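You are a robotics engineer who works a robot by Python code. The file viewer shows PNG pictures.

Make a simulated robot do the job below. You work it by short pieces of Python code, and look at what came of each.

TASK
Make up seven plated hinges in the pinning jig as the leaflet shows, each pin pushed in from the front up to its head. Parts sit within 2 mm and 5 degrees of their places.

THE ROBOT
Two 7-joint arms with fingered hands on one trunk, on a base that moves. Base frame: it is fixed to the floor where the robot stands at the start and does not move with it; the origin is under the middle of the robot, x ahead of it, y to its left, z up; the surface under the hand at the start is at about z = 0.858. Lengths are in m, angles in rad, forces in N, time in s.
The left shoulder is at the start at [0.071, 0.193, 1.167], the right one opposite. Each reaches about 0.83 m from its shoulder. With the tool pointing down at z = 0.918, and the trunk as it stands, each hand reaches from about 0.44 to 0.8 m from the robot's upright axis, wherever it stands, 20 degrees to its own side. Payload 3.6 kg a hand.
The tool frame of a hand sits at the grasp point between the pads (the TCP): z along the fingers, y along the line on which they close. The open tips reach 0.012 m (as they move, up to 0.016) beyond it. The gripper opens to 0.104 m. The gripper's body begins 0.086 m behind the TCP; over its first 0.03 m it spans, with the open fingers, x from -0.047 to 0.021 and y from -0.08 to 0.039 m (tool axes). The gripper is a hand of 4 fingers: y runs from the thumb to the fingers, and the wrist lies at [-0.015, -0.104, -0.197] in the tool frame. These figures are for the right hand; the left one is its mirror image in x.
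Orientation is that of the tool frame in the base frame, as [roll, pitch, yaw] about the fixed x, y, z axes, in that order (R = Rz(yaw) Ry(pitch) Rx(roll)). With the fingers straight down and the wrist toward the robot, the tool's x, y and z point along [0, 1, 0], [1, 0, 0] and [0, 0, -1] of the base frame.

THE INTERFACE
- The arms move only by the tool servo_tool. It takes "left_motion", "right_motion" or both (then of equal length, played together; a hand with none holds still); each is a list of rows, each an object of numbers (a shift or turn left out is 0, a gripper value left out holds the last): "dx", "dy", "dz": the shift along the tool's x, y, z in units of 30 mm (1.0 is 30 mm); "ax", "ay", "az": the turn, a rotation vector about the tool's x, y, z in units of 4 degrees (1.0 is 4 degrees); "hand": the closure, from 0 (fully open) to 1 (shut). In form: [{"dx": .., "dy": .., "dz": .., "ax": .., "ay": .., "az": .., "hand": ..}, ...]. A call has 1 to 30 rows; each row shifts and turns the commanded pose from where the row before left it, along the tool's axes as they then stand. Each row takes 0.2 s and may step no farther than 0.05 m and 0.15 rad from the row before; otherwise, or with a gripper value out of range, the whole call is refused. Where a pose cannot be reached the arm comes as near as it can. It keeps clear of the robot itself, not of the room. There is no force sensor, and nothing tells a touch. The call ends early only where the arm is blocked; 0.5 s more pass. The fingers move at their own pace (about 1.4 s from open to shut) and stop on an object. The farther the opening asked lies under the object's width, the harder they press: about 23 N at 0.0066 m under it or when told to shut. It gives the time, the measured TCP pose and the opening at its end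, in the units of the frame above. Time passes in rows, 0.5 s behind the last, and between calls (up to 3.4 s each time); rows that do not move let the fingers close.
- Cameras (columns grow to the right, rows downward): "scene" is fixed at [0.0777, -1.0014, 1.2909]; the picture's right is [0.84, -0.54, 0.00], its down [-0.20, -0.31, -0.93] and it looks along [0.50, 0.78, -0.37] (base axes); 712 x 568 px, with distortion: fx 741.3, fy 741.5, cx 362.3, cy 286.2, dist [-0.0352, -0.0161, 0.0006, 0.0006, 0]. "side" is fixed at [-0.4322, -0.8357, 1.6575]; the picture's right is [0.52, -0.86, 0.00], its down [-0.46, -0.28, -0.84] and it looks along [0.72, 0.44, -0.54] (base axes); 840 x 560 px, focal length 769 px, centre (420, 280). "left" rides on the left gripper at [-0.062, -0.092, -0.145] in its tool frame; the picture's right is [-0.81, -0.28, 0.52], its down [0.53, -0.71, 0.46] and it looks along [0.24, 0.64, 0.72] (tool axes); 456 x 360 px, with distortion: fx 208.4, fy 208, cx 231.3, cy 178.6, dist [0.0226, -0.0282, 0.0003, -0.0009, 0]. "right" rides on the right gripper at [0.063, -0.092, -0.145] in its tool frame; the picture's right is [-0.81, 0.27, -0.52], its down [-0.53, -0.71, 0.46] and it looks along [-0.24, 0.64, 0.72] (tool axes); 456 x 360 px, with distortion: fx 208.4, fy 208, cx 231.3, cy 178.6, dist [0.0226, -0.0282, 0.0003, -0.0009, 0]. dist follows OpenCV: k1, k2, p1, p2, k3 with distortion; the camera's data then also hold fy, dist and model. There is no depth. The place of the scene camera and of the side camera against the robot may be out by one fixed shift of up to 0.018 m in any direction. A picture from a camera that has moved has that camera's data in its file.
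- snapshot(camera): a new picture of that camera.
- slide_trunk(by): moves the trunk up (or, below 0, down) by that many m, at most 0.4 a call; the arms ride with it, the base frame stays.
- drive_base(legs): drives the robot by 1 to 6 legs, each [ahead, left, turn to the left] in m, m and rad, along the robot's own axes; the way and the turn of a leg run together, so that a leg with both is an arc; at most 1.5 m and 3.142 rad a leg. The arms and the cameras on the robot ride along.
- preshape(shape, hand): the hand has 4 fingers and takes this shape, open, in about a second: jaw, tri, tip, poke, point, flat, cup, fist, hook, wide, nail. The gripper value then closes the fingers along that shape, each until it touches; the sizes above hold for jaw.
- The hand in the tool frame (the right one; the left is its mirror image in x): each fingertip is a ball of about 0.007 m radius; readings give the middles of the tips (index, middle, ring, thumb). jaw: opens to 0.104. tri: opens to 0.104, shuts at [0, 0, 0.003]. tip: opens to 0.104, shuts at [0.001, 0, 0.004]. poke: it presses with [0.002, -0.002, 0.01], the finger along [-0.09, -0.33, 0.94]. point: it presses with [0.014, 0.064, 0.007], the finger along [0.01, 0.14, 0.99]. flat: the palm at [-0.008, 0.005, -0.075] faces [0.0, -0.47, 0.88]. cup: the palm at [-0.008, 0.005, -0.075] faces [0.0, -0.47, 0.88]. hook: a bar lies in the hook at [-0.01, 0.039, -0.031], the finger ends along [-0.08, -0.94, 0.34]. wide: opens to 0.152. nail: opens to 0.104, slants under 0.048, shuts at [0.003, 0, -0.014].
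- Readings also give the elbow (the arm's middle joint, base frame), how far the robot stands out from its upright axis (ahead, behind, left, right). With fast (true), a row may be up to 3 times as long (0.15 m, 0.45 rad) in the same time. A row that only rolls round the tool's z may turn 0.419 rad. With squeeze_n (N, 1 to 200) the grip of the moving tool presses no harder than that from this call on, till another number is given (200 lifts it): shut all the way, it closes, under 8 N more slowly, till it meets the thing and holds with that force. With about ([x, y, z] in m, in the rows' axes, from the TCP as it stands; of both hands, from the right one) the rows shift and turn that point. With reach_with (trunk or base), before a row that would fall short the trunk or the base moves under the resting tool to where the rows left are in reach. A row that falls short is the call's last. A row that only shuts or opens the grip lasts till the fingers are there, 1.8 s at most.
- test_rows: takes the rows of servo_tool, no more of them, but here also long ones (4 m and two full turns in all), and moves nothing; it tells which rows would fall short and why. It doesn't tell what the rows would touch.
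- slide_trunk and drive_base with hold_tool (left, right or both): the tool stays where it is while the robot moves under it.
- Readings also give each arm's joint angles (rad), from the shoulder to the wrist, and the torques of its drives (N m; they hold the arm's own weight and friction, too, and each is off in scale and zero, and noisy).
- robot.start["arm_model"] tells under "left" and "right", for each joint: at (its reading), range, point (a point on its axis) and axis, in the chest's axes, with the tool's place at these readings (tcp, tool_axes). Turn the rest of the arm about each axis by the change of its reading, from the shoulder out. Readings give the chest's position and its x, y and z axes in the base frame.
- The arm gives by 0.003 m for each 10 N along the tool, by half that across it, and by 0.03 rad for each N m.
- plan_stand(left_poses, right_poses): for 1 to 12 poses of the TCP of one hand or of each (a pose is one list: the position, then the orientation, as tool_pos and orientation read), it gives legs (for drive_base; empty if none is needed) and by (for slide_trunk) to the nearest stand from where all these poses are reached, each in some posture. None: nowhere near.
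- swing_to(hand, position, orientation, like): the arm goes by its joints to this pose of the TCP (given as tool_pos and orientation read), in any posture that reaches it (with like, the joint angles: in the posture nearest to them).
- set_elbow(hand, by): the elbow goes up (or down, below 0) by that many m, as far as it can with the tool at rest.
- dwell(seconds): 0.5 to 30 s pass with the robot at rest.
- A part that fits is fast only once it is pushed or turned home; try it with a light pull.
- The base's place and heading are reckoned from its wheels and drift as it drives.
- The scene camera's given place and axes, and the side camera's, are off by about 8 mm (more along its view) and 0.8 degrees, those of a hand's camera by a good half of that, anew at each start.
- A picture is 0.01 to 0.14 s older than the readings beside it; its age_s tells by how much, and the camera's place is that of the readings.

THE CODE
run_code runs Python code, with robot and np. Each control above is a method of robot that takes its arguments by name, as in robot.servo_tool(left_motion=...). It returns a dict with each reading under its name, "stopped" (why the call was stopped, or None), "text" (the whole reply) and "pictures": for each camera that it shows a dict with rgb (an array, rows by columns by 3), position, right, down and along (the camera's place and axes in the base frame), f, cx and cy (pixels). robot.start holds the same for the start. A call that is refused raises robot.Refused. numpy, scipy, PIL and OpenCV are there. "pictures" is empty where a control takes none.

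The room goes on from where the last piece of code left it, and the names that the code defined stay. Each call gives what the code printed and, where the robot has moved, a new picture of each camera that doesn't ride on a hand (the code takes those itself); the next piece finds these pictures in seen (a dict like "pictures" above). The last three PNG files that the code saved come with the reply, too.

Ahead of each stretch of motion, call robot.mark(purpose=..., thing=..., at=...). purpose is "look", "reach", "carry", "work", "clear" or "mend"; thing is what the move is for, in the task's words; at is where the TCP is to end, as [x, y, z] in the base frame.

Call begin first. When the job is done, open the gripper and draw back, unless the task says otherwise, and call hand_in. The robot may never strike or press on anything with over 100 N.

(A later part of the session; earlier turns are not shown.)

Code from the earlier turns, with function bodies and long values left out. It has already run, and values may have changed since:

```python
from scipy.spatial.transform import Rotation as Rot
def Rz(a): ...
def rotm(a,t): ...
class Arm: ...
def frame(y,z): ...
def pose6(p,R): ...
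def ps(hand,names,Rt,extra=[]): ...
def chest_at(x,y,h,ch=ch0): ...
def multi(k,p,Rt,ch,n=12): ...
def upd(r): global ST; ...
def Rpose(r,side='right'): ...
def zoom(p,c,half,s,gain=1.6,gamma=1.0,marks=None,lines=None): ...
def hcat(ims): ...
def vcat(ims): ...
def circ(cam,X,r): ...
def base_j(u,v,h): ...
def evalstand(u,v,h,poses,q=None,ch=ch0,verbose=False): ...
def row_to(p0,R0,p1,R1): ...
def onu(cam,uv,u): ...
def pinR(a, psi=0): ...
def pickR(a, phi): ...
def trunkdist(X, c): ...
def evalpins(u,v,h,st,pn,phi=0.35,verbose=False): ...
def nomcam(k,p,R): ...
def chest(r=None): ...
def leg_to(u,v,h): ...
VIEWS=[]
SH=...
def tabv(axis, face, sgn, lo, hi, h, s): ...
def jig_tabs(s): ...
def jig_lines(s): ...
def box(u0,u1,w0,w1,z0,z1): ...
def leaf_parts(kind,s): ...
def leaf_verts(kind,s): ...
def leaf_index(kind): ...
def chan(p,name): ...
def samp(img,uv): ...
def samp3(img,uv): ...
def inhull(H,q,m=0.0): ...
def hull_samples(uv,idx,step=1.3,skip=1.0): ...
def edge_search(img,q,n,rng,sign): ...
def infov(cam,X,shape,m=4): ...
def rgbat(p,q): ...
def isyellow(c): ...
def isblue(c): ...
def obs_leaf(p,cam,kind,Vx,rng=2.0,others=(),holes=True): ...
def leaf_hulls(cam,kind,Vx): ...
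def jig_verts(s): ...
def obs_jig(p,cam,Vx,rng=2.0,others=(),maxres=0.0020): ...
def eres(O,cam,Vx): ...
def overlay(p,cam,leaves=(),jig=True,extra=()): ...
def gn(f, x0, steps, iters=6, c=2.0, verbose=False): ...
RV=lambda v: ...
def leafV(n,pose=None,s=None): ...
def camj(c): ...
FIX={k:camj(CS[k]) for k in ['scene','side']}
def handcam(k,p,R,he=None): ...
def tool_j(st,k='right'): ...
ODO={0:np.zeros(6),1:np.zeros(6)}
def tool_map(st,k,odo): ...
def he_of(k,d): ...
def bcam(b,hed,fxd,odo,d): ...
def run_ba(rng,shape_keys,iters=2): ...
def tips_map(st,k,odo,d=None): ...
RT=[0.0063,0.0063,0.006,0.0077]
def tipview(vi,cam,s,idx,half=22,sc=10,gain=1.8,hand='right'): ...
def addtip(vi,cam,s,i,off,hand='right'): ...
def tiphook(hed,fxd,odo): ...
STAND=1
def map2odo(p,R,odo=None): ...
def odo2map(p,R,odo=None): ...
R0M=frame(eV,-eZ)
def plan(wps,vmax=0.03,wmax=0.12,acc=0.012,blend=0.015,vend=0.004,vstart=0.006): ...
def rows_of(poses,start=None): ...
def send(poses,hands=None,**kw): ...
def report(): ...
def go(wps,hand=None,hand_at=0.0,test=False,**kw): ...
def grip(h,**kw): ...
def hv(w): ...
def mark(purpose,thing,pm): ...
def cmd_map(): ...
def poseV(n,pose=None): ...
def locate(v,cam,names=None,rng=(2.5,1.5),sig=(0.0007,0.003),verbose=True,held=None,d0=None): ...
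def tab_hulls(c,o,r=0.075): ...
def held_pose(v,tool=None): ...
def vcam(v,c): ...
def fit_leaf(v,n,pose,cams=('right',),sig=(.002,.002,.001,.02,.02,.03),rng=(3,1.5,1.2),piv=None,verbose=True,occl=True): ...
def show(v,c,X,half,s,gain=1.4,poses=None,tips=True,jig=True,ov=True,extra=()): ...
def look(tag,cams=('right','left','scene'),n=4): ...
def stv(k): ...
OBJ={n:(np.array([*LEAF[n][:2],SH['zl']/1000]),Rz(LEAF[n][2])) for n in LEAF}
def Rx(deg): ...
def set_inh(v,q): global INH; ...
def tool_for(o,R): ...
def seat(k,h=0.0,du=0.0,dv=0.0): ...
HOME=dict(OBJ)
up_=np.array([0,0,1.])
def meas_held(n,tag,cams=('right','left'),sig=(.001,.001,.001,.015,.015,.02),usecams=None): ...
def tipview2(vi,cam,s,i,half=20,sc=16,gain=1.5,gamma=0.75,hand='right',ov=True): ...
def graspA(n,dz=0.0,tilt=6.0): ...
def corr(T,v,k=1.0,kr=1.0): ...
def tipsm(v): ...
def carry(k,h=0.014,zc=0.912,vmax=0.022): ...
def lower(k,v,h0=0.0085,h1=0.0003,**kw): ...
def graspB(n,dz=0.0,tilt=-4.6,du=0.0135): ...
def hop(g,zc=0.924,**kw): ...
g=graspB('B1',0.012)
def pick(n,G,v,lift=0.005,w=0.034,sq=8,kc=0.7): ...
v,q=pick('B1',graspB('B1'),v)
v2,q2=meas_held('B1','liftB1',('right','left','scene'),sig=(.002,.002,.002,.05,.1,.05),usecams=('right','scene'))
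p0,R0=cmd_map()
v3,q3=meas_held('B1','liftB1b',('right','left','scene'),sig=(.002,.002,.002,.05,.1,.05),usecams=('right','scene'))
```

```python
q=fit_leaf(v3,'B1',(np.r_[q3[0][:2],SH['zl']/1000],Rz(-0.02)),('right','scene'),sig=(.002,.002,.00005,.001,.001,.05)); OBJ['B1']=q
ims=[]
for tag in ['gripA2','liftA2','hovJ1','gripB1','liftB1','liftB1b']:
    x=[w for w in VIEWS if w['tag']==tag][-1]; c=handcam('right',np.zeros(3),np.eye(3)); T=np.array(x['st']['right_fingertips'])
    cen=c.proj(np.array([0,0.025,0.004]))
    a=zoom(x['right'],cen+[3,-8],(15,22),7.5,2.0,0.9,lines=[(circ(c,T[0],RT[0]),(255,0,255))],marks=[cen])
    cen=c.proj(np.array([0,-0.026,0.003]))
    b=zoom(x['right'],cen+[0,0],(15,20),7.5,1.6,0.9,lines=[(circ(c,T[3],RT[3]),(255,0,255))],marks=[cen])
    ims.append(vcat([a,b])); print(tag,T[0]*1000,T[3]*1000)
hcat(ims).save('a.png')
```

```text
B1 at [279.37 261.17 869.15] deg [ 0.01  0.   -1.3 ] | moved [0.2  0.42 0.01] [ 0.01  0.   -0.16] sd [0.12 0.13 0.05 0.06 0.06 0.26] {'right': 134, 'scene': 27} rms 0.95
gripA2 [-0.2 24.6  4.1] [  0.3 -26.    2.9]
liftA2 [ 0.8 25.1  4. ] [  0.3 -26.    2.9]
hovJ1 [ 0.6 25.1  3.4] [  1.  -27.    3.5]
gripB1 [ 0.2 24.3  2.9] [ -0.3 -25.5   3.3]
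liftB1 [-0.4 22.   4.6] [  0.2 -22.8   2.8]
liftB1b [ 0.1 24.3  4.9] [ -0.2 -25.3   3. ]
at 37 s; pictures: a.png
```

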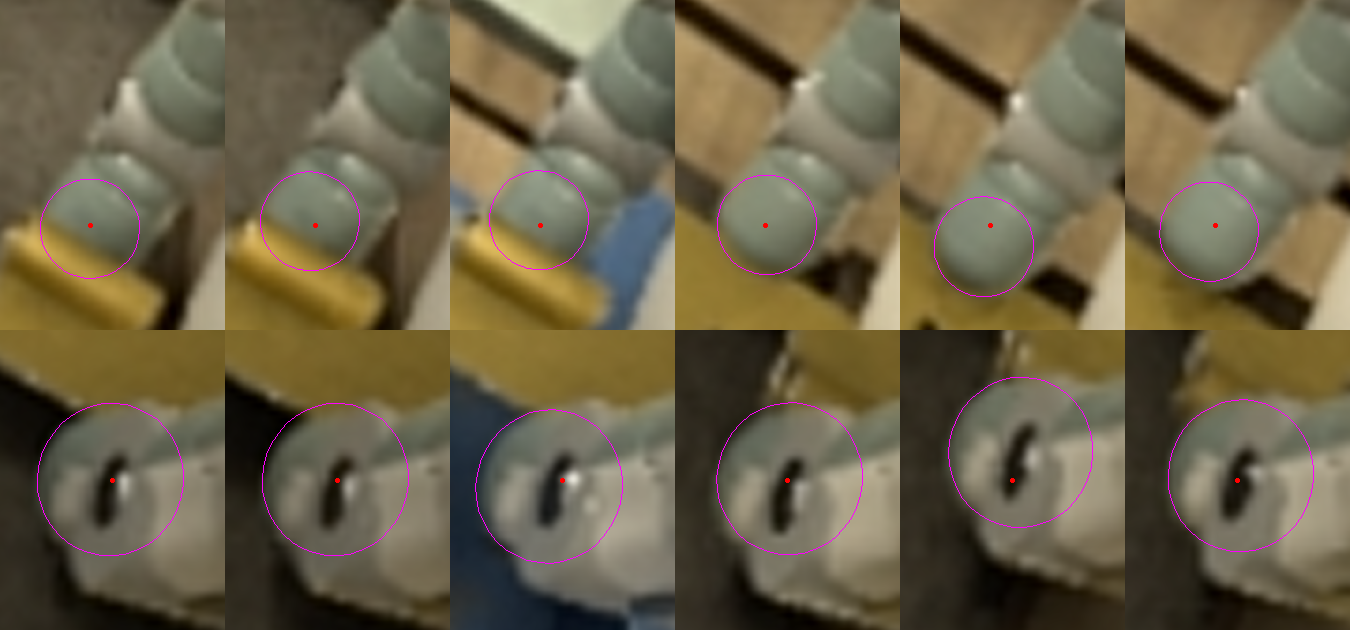

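```python
def graspB(n,dz=0.0,tilt=-5.2,du=0.0135):
    o,R=OBJ[n]; return o+R@np.array([du,0.0168,0.0045+dz]),R@Rx(tilt)@R0M
mark('mend','two-knuckle hinge leaf',graspB('B1')[0])
grip(hv(0.049))
g=corr(graspB('B1'),v3,0.7,0); go([g],vmax=0.006)
v=look('atB1',('right',)); locate(v,'right'); print(tipsm(v))
grip(hv(0.034),squeeze_n=8)
n='B1'
v=look('grip'+n,('right','left','scene')); locate(v,'right',names=[m for m in OBJ if m!=n]); print(tipsm(v))
q=fit_leaf(v,n,OBJ[n],('right',),sig=(.002,.002,.0005,.02,.005,.03)); set_inh(v,q); HOME[n]=OBJ.pop(n)
p0,R0=cmd_map(); mark('carry','two-knuckle hinge leaf',tool_for(*seat(1))[0])
go([(p0+up_*0.006,R0)],vmax=0.004)
v2,q2=meas_held('B1','liftB1',('right','left','scene'),sig=(.002,.002,.002,.05,.1,.05),usecams=('right','scene')); print(tipsm(v2))
hcat([show(v,'right',p0-[0.015,0,0],(65,70),5.3,poses={'B1':q}),show(v2,'right',p0-[0.015,0,0],(65,70),5.3,poses={'B1':q2})]).save('a.png')
vcat([show(v,'scene',p0-[0.015,0,0.003],(45,20),14,2.2,ov=False),show(v2,'scene',p0-[0.015,0,0.003],(45,20),14,2.2,ov=False)]).save('b.png')
```

```text
t 37.6 tcp(map) [296.1 275.  885.2]  meas-cmd mm [1.5 0.3 0.3] mrad [ 1.6 -2.7  2.7]  width 48.1 elbow [0.07 0.01 1.09]
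   q [1.733, 0.511, -1.038, 0.78, 1.557, -1.251, -0.932] tips [[0.0, 31.6, 3.7], [-9.3, -3.9, -46.9], [-0.6, -31.8, 1.7]]
t 38.5 tcp(map) [294.7 276.1 873.3]  meas-cmd mm [ 1.7 -0.8 -0.4] mrad [ 4.  -0.8 -1.7]  width 48.7 elbow [0.07 0.02 1.08]
   q [1.714, 0.51, -1.044, 0.792, 1.538, -1.227, -0.897] tips [[0.0, 31.6, 3.7], [-9.3, -3.9, -46.9], [-0.6, -31.8, 1.7]]
right seen-read mm [-1.42  1.32  0.51] mrad [-0.4  1.  -1.1] sd [0.09 0.05 0.17 2.38 2.53 1.19] n 0 444 rms 1.23
[[294.0, 308.5, 867.4], [302.6, 277.3, 920.9], [293.0, 245.5, 874.9]]
t 39.8 tcp(map) [294.6 276.3 873.7]  meas-cmd mm [ 1.7 -0.5  0. ] mrad [ 4.  -0.8 -1.7]  width 36.3 elbow [0.07 0.02 1.08]
   q [1.716, 0.51, -1.044, 0.792, 1.539, -1.227, -0.897] tips [[-0.3, 24.5, 3.5], [-10.0, -4.0, -52.3], [-0.3, -25.6, 3.4]]
right seen-read mm [-1.61  1.54  0.3 ] mrad [0.1 0.6 0.1] sd [0.13 0.05 0.28 2.87 2.72 1.48] n 0 305 rms 1.27
[[293.9, 302.0, 868.4], [303.0, 278.2, 926.5], [292.7, 252.1, 872.9]]
B1 at [279.27 261.04 869.18] deg [ 0.17  0.01 -1.04] | moved [-0.18 -0.13  0.08] [0.16 0.01 0.26] sd [0.12 0.25 0.41 0.55 0.27 0.3 ] {'right': 135} rms 1.05
t 40.7 tcp(map) [292.8 276.3 880.8]  meas-cmd mm [-0.1 -0.6  1.1] mrad [ 4.  -0.8 -1.7]  width 36.6 elbow [0.07 0.02 1.09]
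   q [1.723, 0.513, -1.042, 0.799, 1.538, -1.237, -0.89] tips [[-0.3, 24.5, 3.5], [-8.6, -1.7, -58.9], [-0.3, -25.6, 3.4]]
right seen-read mm [ 0.46  1.2  -0.87] mrad [1.5 0.6 1.3] sd [0.14 0.06 0.29 2.88 2.77 1.53] n 0 294 rms 1.26
left seen-read mm [-1.22 -0.63  0.11] mrad [-1.9  2.3 -1.9] sd [0.38 0.38 0.51 1.54 2.01 1.24] n 420 116 rms 0.72
B1 at [280.01 260.31 873.97] deg [-0.78 -4.09 -1.24] | moved [ 0.49 -0.34 -1.45] [-1.06 -4.09 -0.28] sd [0.12 0.23 0.36 0.51 0.62 0.42] {'right': 149, 'scene': 29} rms 1.08
[[294.2, 301.6, 874.4], [302.0, 280.6, 938.8], [293.0, 251.7, 878.8]]
at 41 s; pictures: scene, side, a.png, b.png
```

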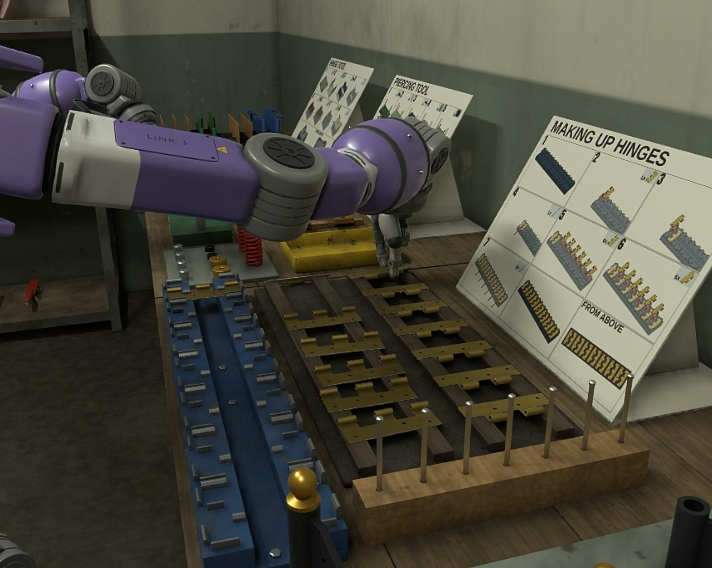

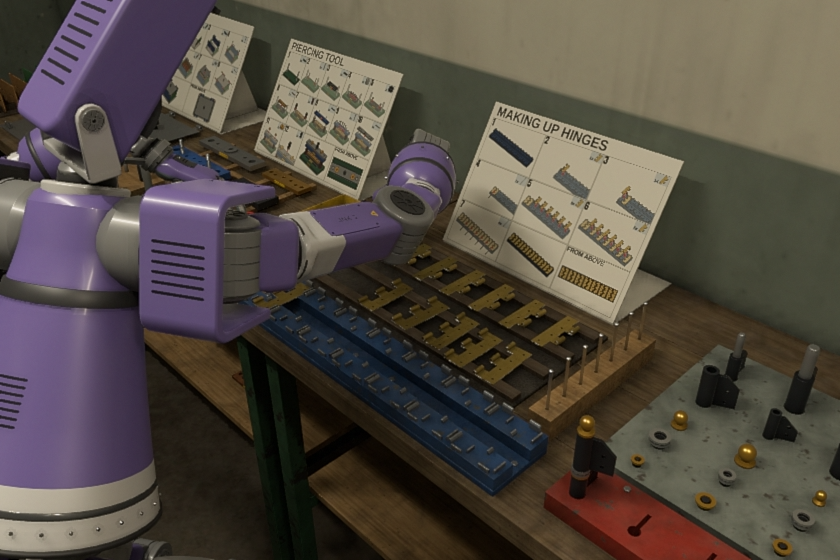

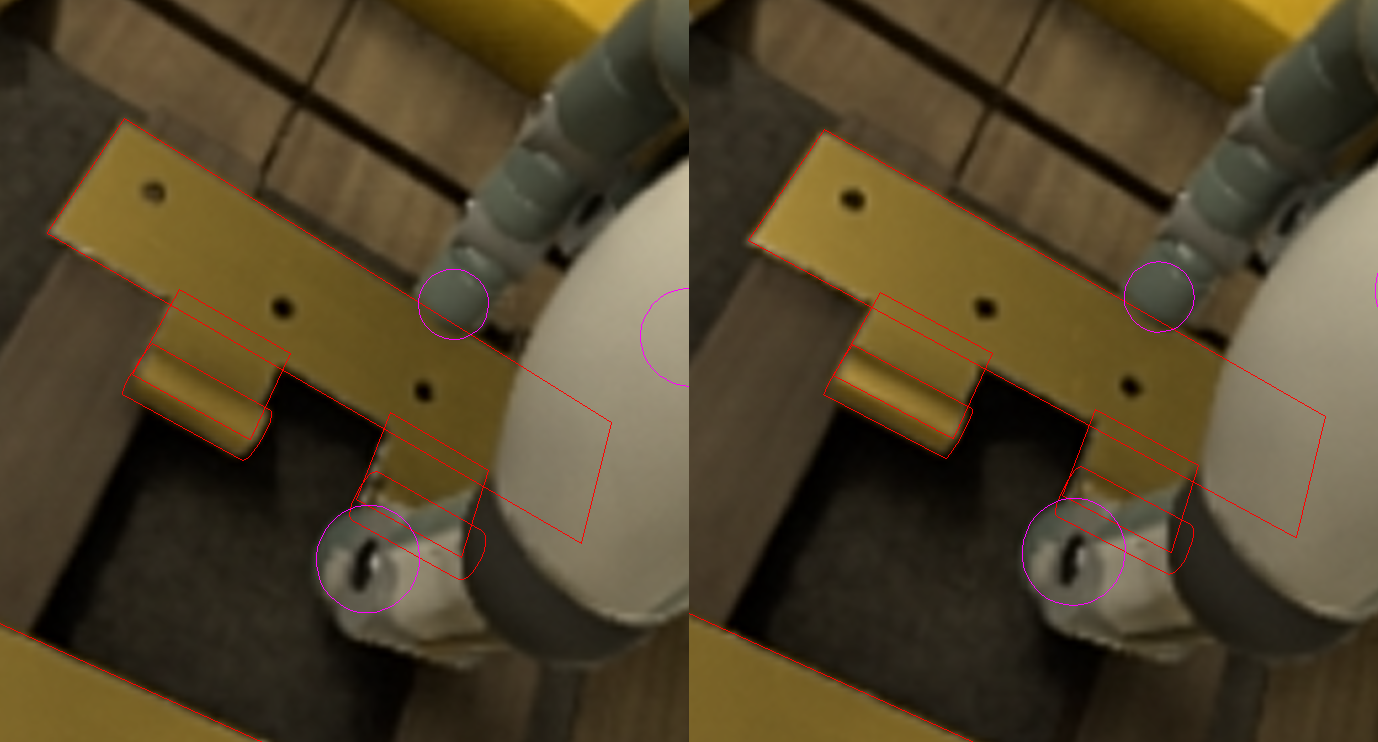

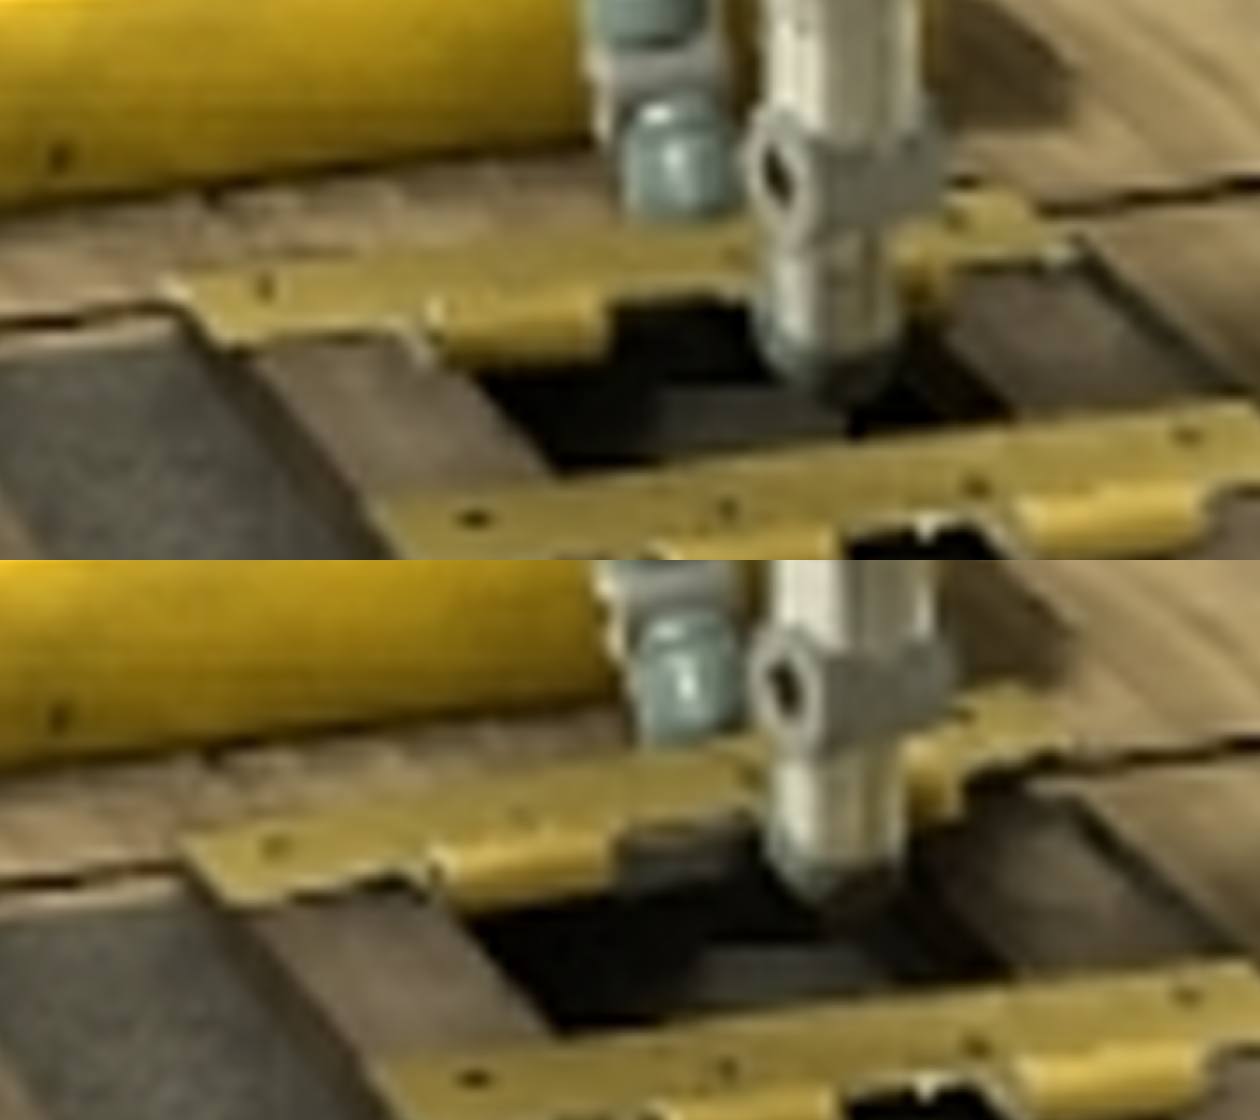

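```python
# the commanded pose predicts the true pose better than the noisy reading: use it as the prior from now on
_src=open('lib2.py').read()
def prior_tool(v,cam):
    if cam=='right' and 'cmd' in v: return v['cmd']
    return tool_map(v['st'],cam,ODO[v.get('stand',STAND)])
_src=_src.replace("p0,R0=tool_map(v['st'],cam,ODO[v.get('stand',STAND)]); pic","p0,R0=prior_tool(v,cam); pic").replace("v={'tag':tag,'stand':STAND,","v={'tag':tag,'stand':STAND,'cmd':cmd_map(),").replace("seen-read","seen-prior").replace("STAND=1\n","")
open('lib2.py','w').write(_src); exec(_src)
def graspB(n,dz=0.0,tilt=-5.2,du=-0.0128):
    o,R=OBJ[n]; return o+R@np.array([du,0.0168,0.0043+dz]),R@Rx(tilt)@R0M
OBJ['B1']=HOME['B1']
mark('mend','two-knuckle hinge leaf',graspB('B1')[0])
p0,R0=cmd_map(); go([(p0-up_*0.0055,R0)],vmax=0.004)
grip(hv(0.050))
g=graspB('B1',0.018); p0,R0=cmd_map()
go([(p0+up_*0.016,R0),g],vmax=0.015,blend=0.005)
r=upd(robot.preshape(shape='tri',hand='right'))
go([graspB('B1',0.011)],hand=hv(0.050),vmax=0.002,vstart=0.002,vend=0.002)
v=look('preB1'); locate(v,'right',names=[m for m in OBJ if m!='B1']); print(tipsm(v))
OBJ['B1']=fit_leaf(v,'B1',OBJ['B1'],('right','scene'),sig=(.002,.002,.00005,.001,.001,.05))
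show(v,'right',g[0]+np.array([0,0.0,-0.01]),(110,90),6).save('a.png')
```

```text
t 41.6 tcp(map) [293.2 276.6 873.9]  meas-cmd mm [ 0.3 -0.3 -0.3] mrad [ 4.  -0.8 -1.7]  width 36.5 elbow [0.08 0.02 1.09]
   q [1.716, 0.508, -1.04, 0.789, 1.536, -1.23, -0.899] tips [[-0.3, 24.5, 3.5], [-8.6, -1.7, -58.9], [-0.3, -25.6, 3.4]]
t 43.1 tcp(map) [293.3 276.6 873.9]  meas-cmd mm [ 0.4 -0.3 -0.3] mrad [ 4.  -0.8 -1.7]  width 49.2 elbow [0.08 0.02 1.09]
   q [1.716, 0.508, -1.04, 0.789, 1.536, -1.23, -0.899] tips [[0.4, 31.9, 3.8], [-8.9, -3.8, -48.1], [-0.2, -32.3, 3.2]]
t 44.3 tcp(map) [267.3 278.8 890. ]  meas-cmd mm [ 0.4  0.5 -1.5] mrad [ 3.9 -2.8 -1.7]  width 49.5 elbow [ 0.08 -0.01  1.09]
   q [1.714, 0.611, -1.096, 1.045, 1.548, -1.215, -0.724] tips [[0.4, 31.9, 3.8], [-8.9, -3.4, -47.4], [-0.2, -32.3, 3.2]]
t 46.5 tcp(map) [266.5 279.8 883.5]  meas-cmd mm [-0.4  1.6 -1. ] mrad [ 4.  -0.8 -1.7]  width 54.8 elbow [ 0.08 -0.01  1.08]
   q [1.702, 0.606, -1.094, 1.033, 1.546, -1.206, -0.737] tips [[7.6, 34.8, 4.4], [-9.5, 32.7, 4.1], [0.1, -35.8, 3.5]]
right seen-prior mm [ 0.01  1.52 -0.13] mrad [ 0.7  0.2 -0.3] sd [0.17 0.08 0.35 2.88 2.69 1.76] n 0 244 rms 1.24
[[260.2, 314.2, 876.8], [277.2, 311.8, 877.3], [266.0, 243.8, 884.1]]
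B1 at [279.86 260.33 869.15] deg [ 0.01  0.   -1.66] | moved [ 0.62 -0.84  0.  ] [ 0.    0.   -0.36] sd [0.15 0.17 0.05 0.06 0.06 0.41] {'right': 88, 'scene': 19} rms 0.93
at 46 s; pictures: scene, side, a.png
```

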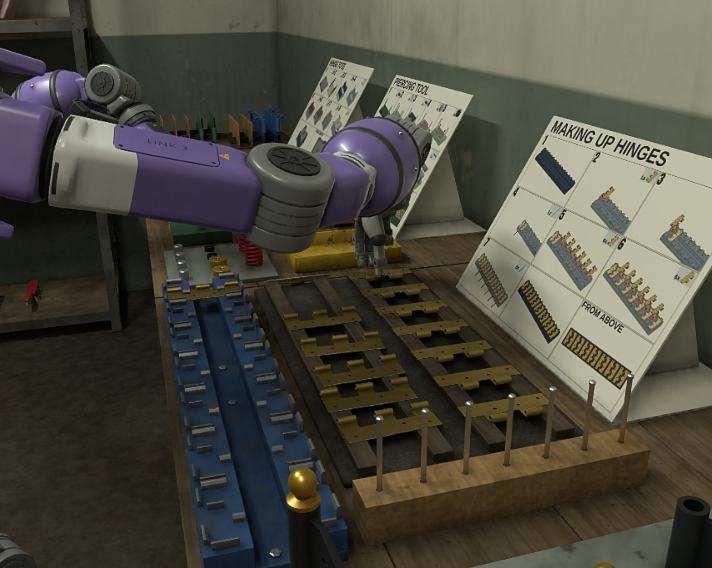

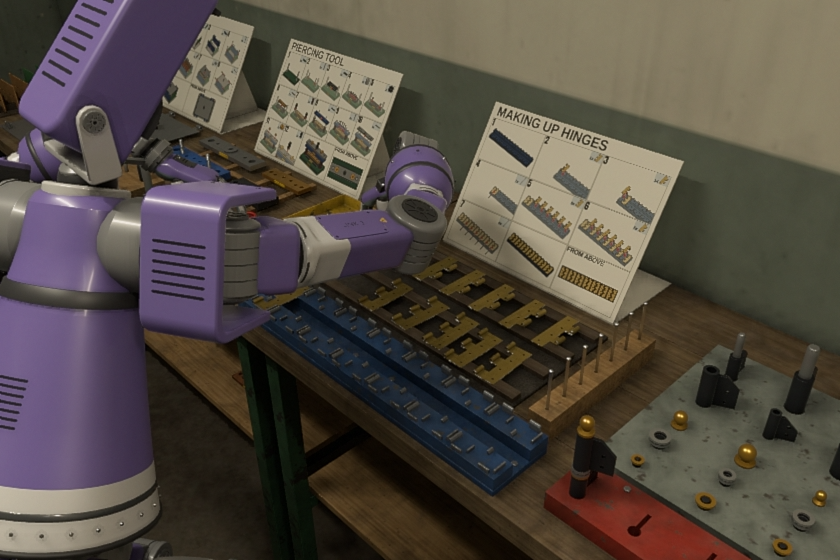

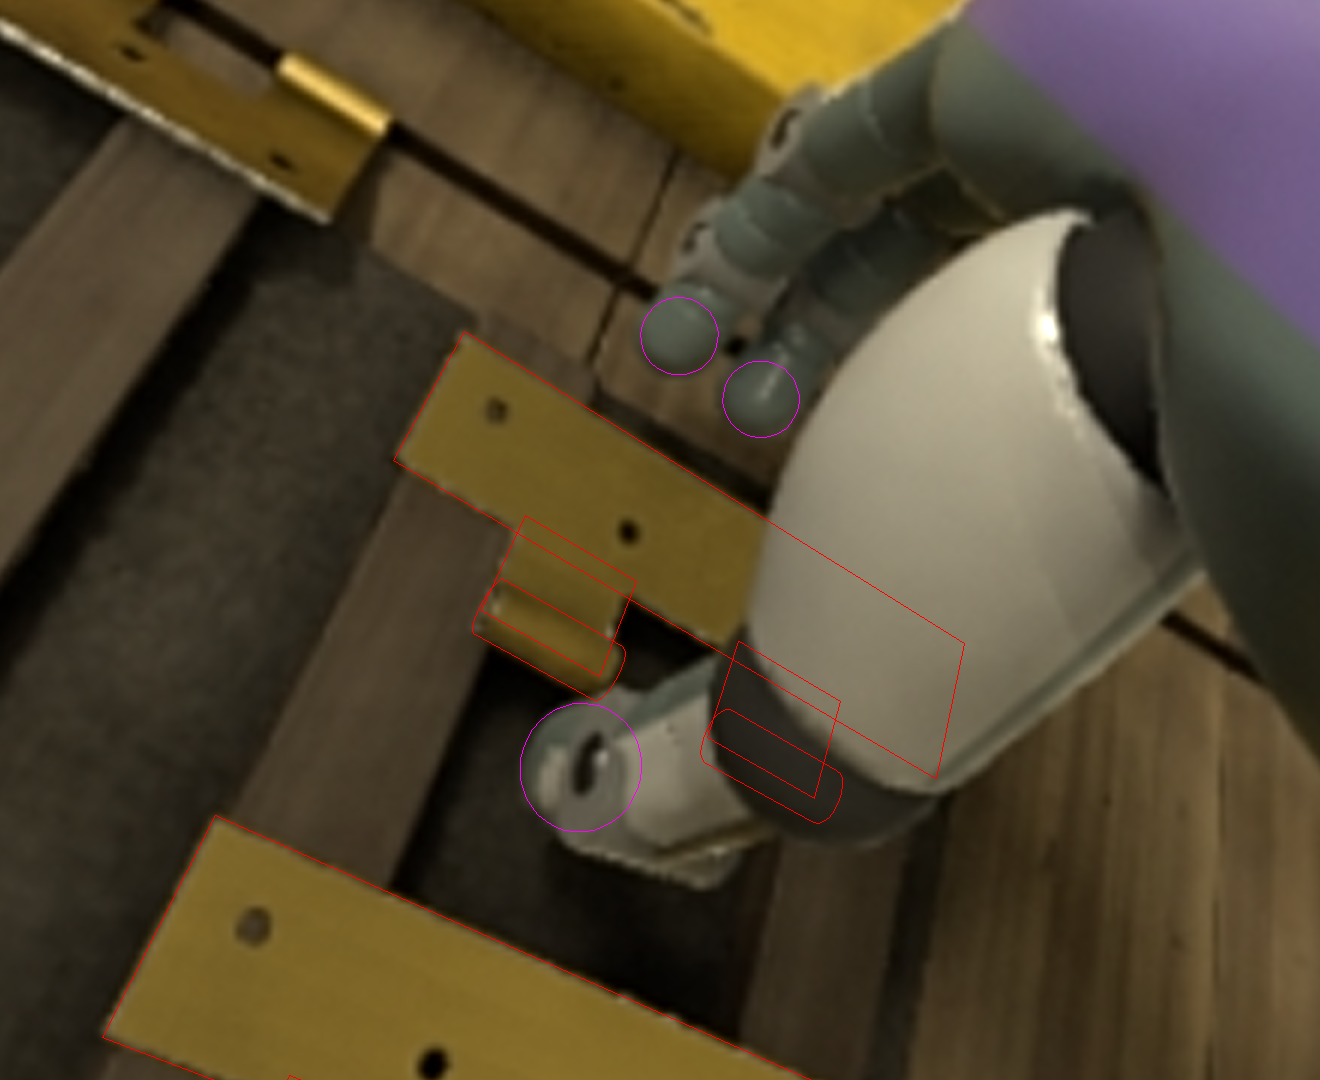

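```python
def graspB(n,dz=0.0,tilt=-5.2,du=-0.0128):
    o,R=OBJ[n]; return o+R@np.array([du,0.0168,0.0047+dz]),R@Rx(tilt)@R0M
v,q=pick('B1',graspB('B1'),v,kc=0.8)
p0,R0=cmd_map(); mark('carry','two-knuckle hinge leaf',tool_for(*seat(1))[0])
go([(p0+up_*0.007,R0)],vmax=0.004)
v2,q2=meas_held('B1','liftB1',('right','left','scene'),sig=(.002,.002,.002,.05,.1,.05),usecams=('right','scene')); print(tipsm(v2))
hcat([show(v,'right',p0-[0.0,0,0],(65,70),5.3,poses={'B1':q}),show(v2,'right',p0-[0.0,0,0],(65,70),5.3,poses={'B1':q2})]).save('a.png')
vcat([show(v2,'scene',p0+[0.012,0,0.003],(45,20),14,2.2,ov=False),show(v2,'scene',p0+[0.012,0,0.003],(45,20),14,2.2,poses={'B1':q2})]).save('b.png')
```

```text
t 47.3 tcp(map) [268.2 278.5 874.5]  meas-cmd mm [0.7 2.2 0.5] mrad [ 3.9 -0.8  4.5]  width 50.3 elbow [ 0.07 -0.01  1.08]
   q [1.686, 0.602, -1.093, 1.019, 1.545, -1.194, -0.754] tips [[7.7, 31.6, 3.7], [-9.5, 31.8, 3.5], [0.0, -33.0, 2.8]]
t 48.6 tcp(map) [268.1 278.8 875. ]  meas-cmd mm [0.6 2.5 1. ] mrad [ 3.9 -0.8  4.5]  width 36.2 elbow [ 0.07 -0.01  1.08]
   q [1.686, 0.602, -1.093, 1.021, 1.545, -1.194, -0.754] tips [[7.0, 25.6, 4.0], [-8.3, 25.6, 4.3], [0.7, -25.7, 2.5]]
right seen-prior mm [0.35 2.14 0.56] mrad [-0.3 -0.6  2.8] sd [0.17 0.06 0.33 2.88 2.64 1.71] n 0 250 rms 1.29
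[[261.6, 303.7, 868.2], [276.8, 303.3, 867.9], [266.5, 252.6, 874.4]]
B1 at [279.6  260.36 869.47] deg [-1.16  0.02 -2.75] | moved [ 0.11  0.   -0.09] [-1.17  0.04 -1.09] sd [0.18 0.34 0.46 0.75 0.28 0.43] {'right': 78} rms 1.37
t 49.5 tcp(map) [267.4 276.5 880.9]  meas-cmd mm [-0.2  0.3 -0.1] mrad [ 3.9 -0.8  4.5]  width 36.2 elbow [ 0.07 -0.01  1.08]
   q [1.695, 0.609, -1.089, 1.035, 1.545, -1.204, -0.742] tips [[9.7, 24.9, 4.5], [-7.8, 24.3, 3.7], [0.1, -26.9, 3.5]]
right seen-prior mm [0.06 1.15 0.12] mrad [ 0.1 -0.1  3.5] sd [0.17 0.07 0.34 2.88 2.68 1.71] n 0 244 rms 1.19
left seen-prior mm [-1.27 -0.57 -0.03] mrad [-1.4  2.7 -2.7] sd [0.38 0.39 0.52 1.61 2.1  1.31] n 407 97 rms 0.74
B1 at [278.98 258.93 876.46] deg [-2.77  1.81 -3.06] | moved [-0.24 -0.48 -0.15] [-1.6   1.79 -0.36] sd [0.19 0.33 0.41 0.65 0.9  0.64] {'right': 81, 'scene': 22} rms 1.10
[[258.5, 302.1, 874.3], [276.0, 301.1, 875.2], [266.8, 250.3, 880.0]]
at 50 s; pictures: scene, side, a.png, b.png
```

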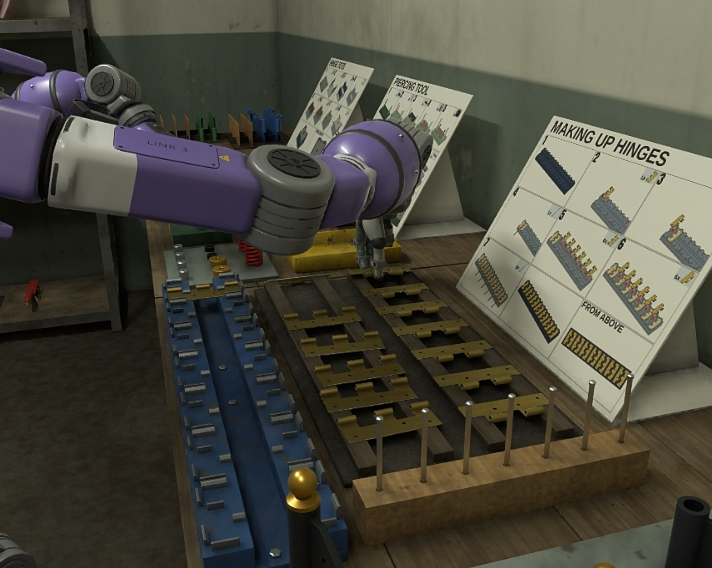

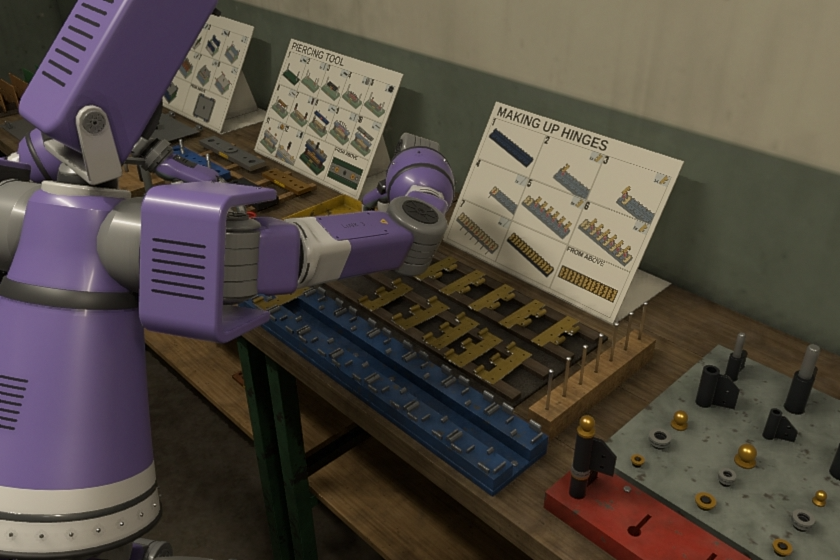

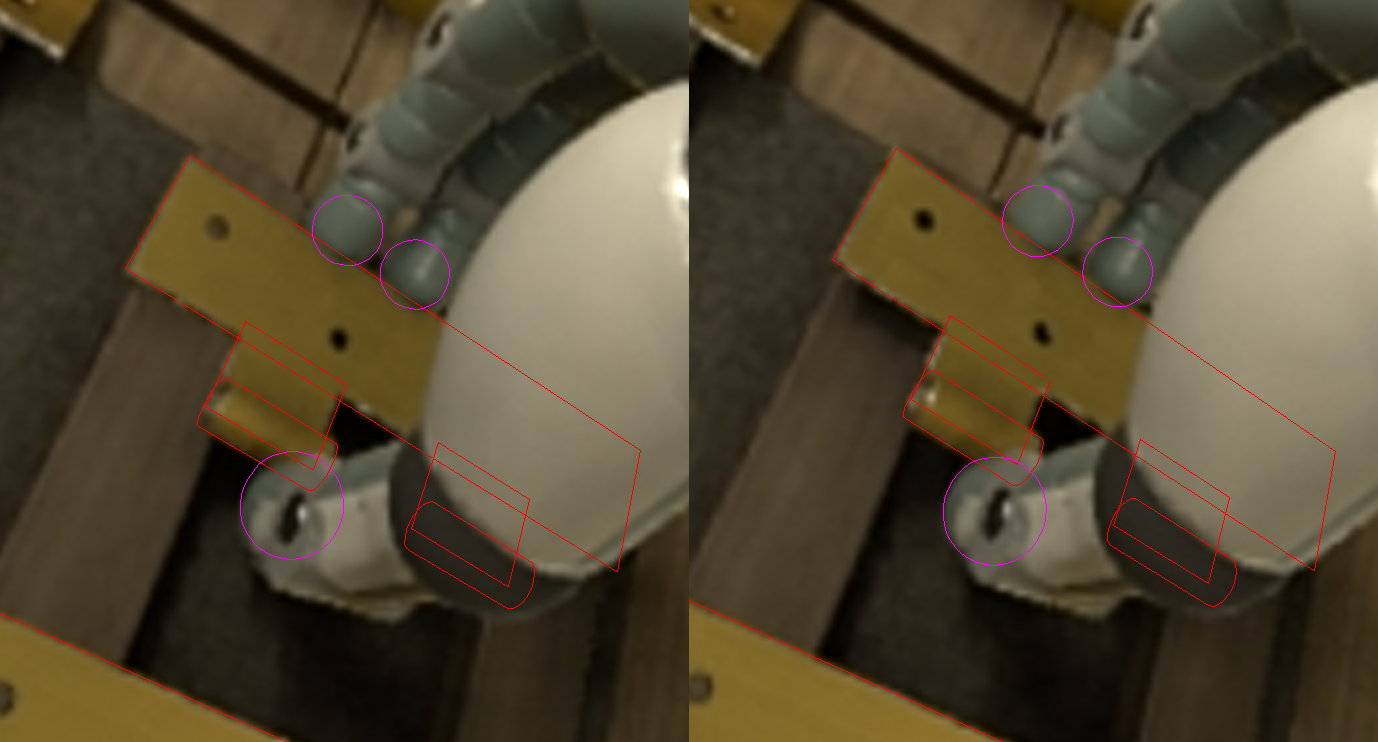

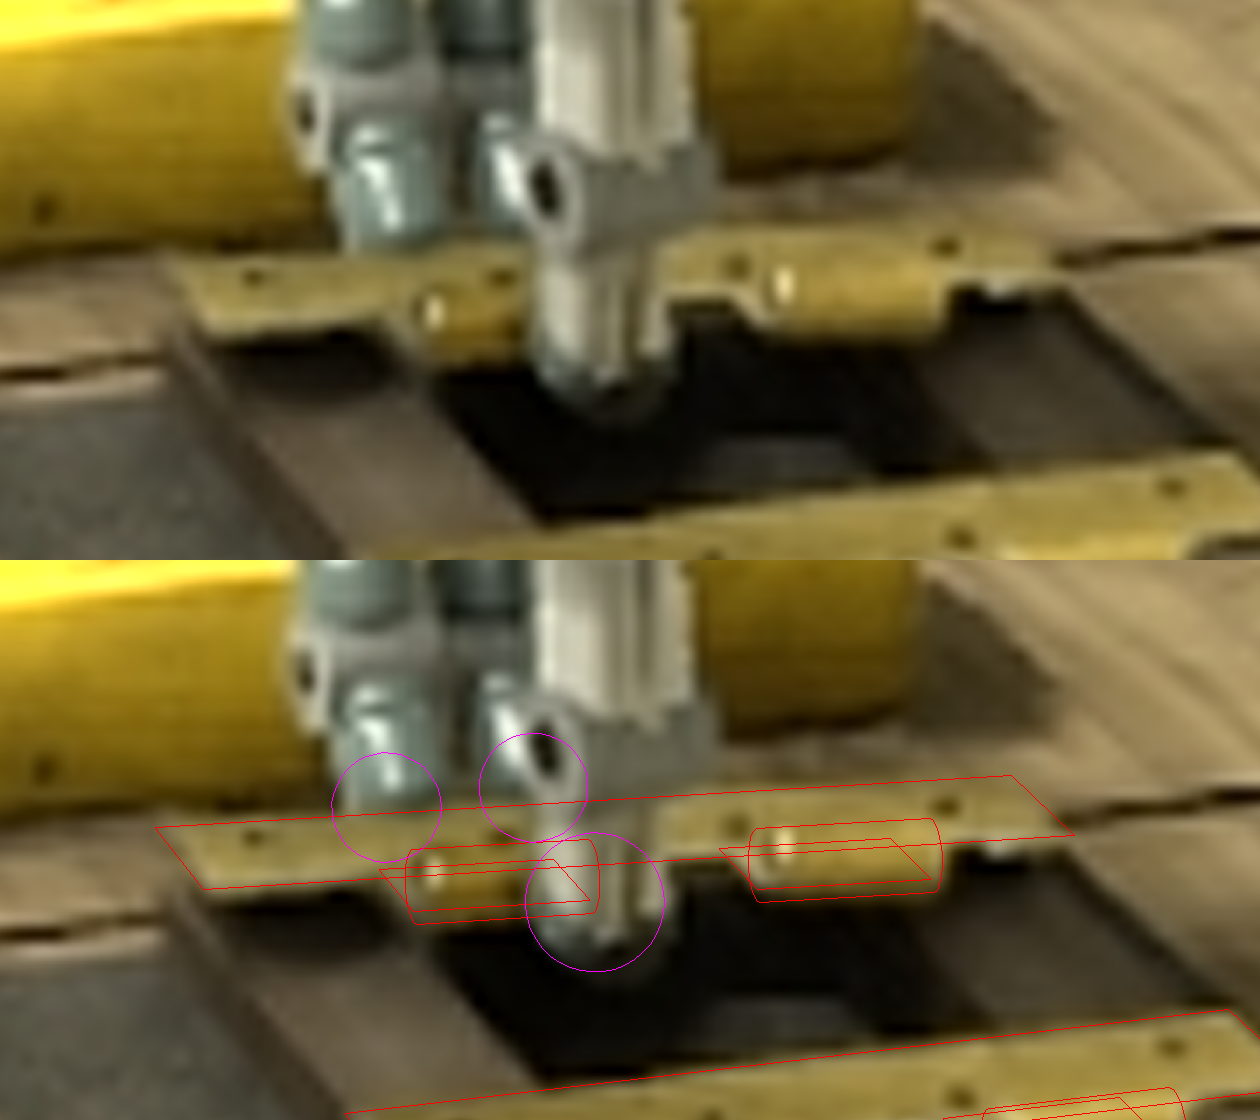

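```python
set_inh(v2,q2)
v3,q3=meas_held('B1','liftB1c',('right','left','scene'),sig=(.002,.002,.002,.05,.1,.05),usecams=('right','scene'))
if np.abs(Rot.from_matrix(q3[1]@q2[1].T).as_rotvec()).max()<0.015:
    carry(1,h=0.015,zc=0.914)
    v,q=meas_held('B1','hovJ1B',('right','left'),sig=(.0015,.0015,.0015,.04,.04,.04)); print(tipsm(v))
    for c in ('right','left'): fit_leaf(v,'B1',q,(c,),sig=(.001,.001,.001,.015,.015,.02))
    X=np.array([0,stv(1)+0.005,0.89])
    show(v,'right',X,(100,90),6.5,poses={'B1':q}).save('a.png')
    show(v,'left',X,(65,55),10,1.7,poses={'B1':q}).save('b.png')
```

```text
right seen-prior mm [0.08 1.17 0.1 ] mrad [ 0.2 -0.2  3.2] sd [0.17 0.07 0.34 2.88 2.68 1.72] n 0 244 rms 1.22
left seen-prior mm [-1.26 -0.59  0.05] mrad [-1.   3.1 -2.6] sd [0.38 0.38 0.51 1.55 2.02 1.27] n 407 113 rms 0.71
B1 at [279.06 259.01 876.44] deg [-2.96  2.26 -2.72] | moved [-0.05  0.07 -0.07] [-0.18  0.48  0.34] sd [0.19 0.32 0.39 0.63 0.66 0.53] {'right': 85, 'scene': 20} rms 1.08
t 53.5 tcp(map) [-13.6 278.8 905.6]  meas-cmd mm [-1.2 -0.5  0.4] mrad [ 0.4 -1.1 -3.5]  width 32.5 elbow [ 0.05 -0.1   1.06]
   q [1.513, 0.867, -1.176, 2.295, 1.096, -1.189, 0.267] tips [[8.2, 20.6, 2.5], [-9.0, 21.0, 2.9], [1.3, -18.3, 0.6]]
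right seen-prior mm [-1.22 -0.01  1.15] mrad [-0.1  0.6 -3.2] sd [0.13 0.09 0.28 2.81 2.61 1.45] n 287 129 rms 1.11
left seen-prior mm [-1.2  -0.44  0.08] mrad [-1.5  1.3 -3.6] sd [0.42 0.51 0.57 1.91 2.7  1.62] n 238 22 rms 0.73
B1 at [ -6.32 262.86 901.63] deg [-1.07  1.43 -4.26] | moved [-3.63  1.15 -0.06] [-1.06  1.39 -4.08] sd [0.27 0.79 1.27 1.9  1.71 1.11] {'right': 38, 'left': 0} rms 0.87
[[-22.3, 299.6, 902.8], [-5.1, 300.4, 902.9], [-14.6, 261.0, 906.6]]
B1 at [ -6.64 263.46 901.15] deg [-1.94  1.11 -5.01] | moved [-0.06  0.57 -0.78] [-0.9  -0.3  -0.74] sd [0.23 0.51 0.82 0.78 0.75 0.55] {'right': 65} rms 1.52
B1 at [ -7.03 262.9  901.28] deg [-1.14  1.18 -4.  ] | moved [-0.79  0.05 -0.37] [-0.08 -0.24  0.26] sd [0.86 1.   0.97 0.86 0.85 1.13] {'left': 3} rms 3.00
at 54 s; pictures: scene, side, a.png, b.png
```

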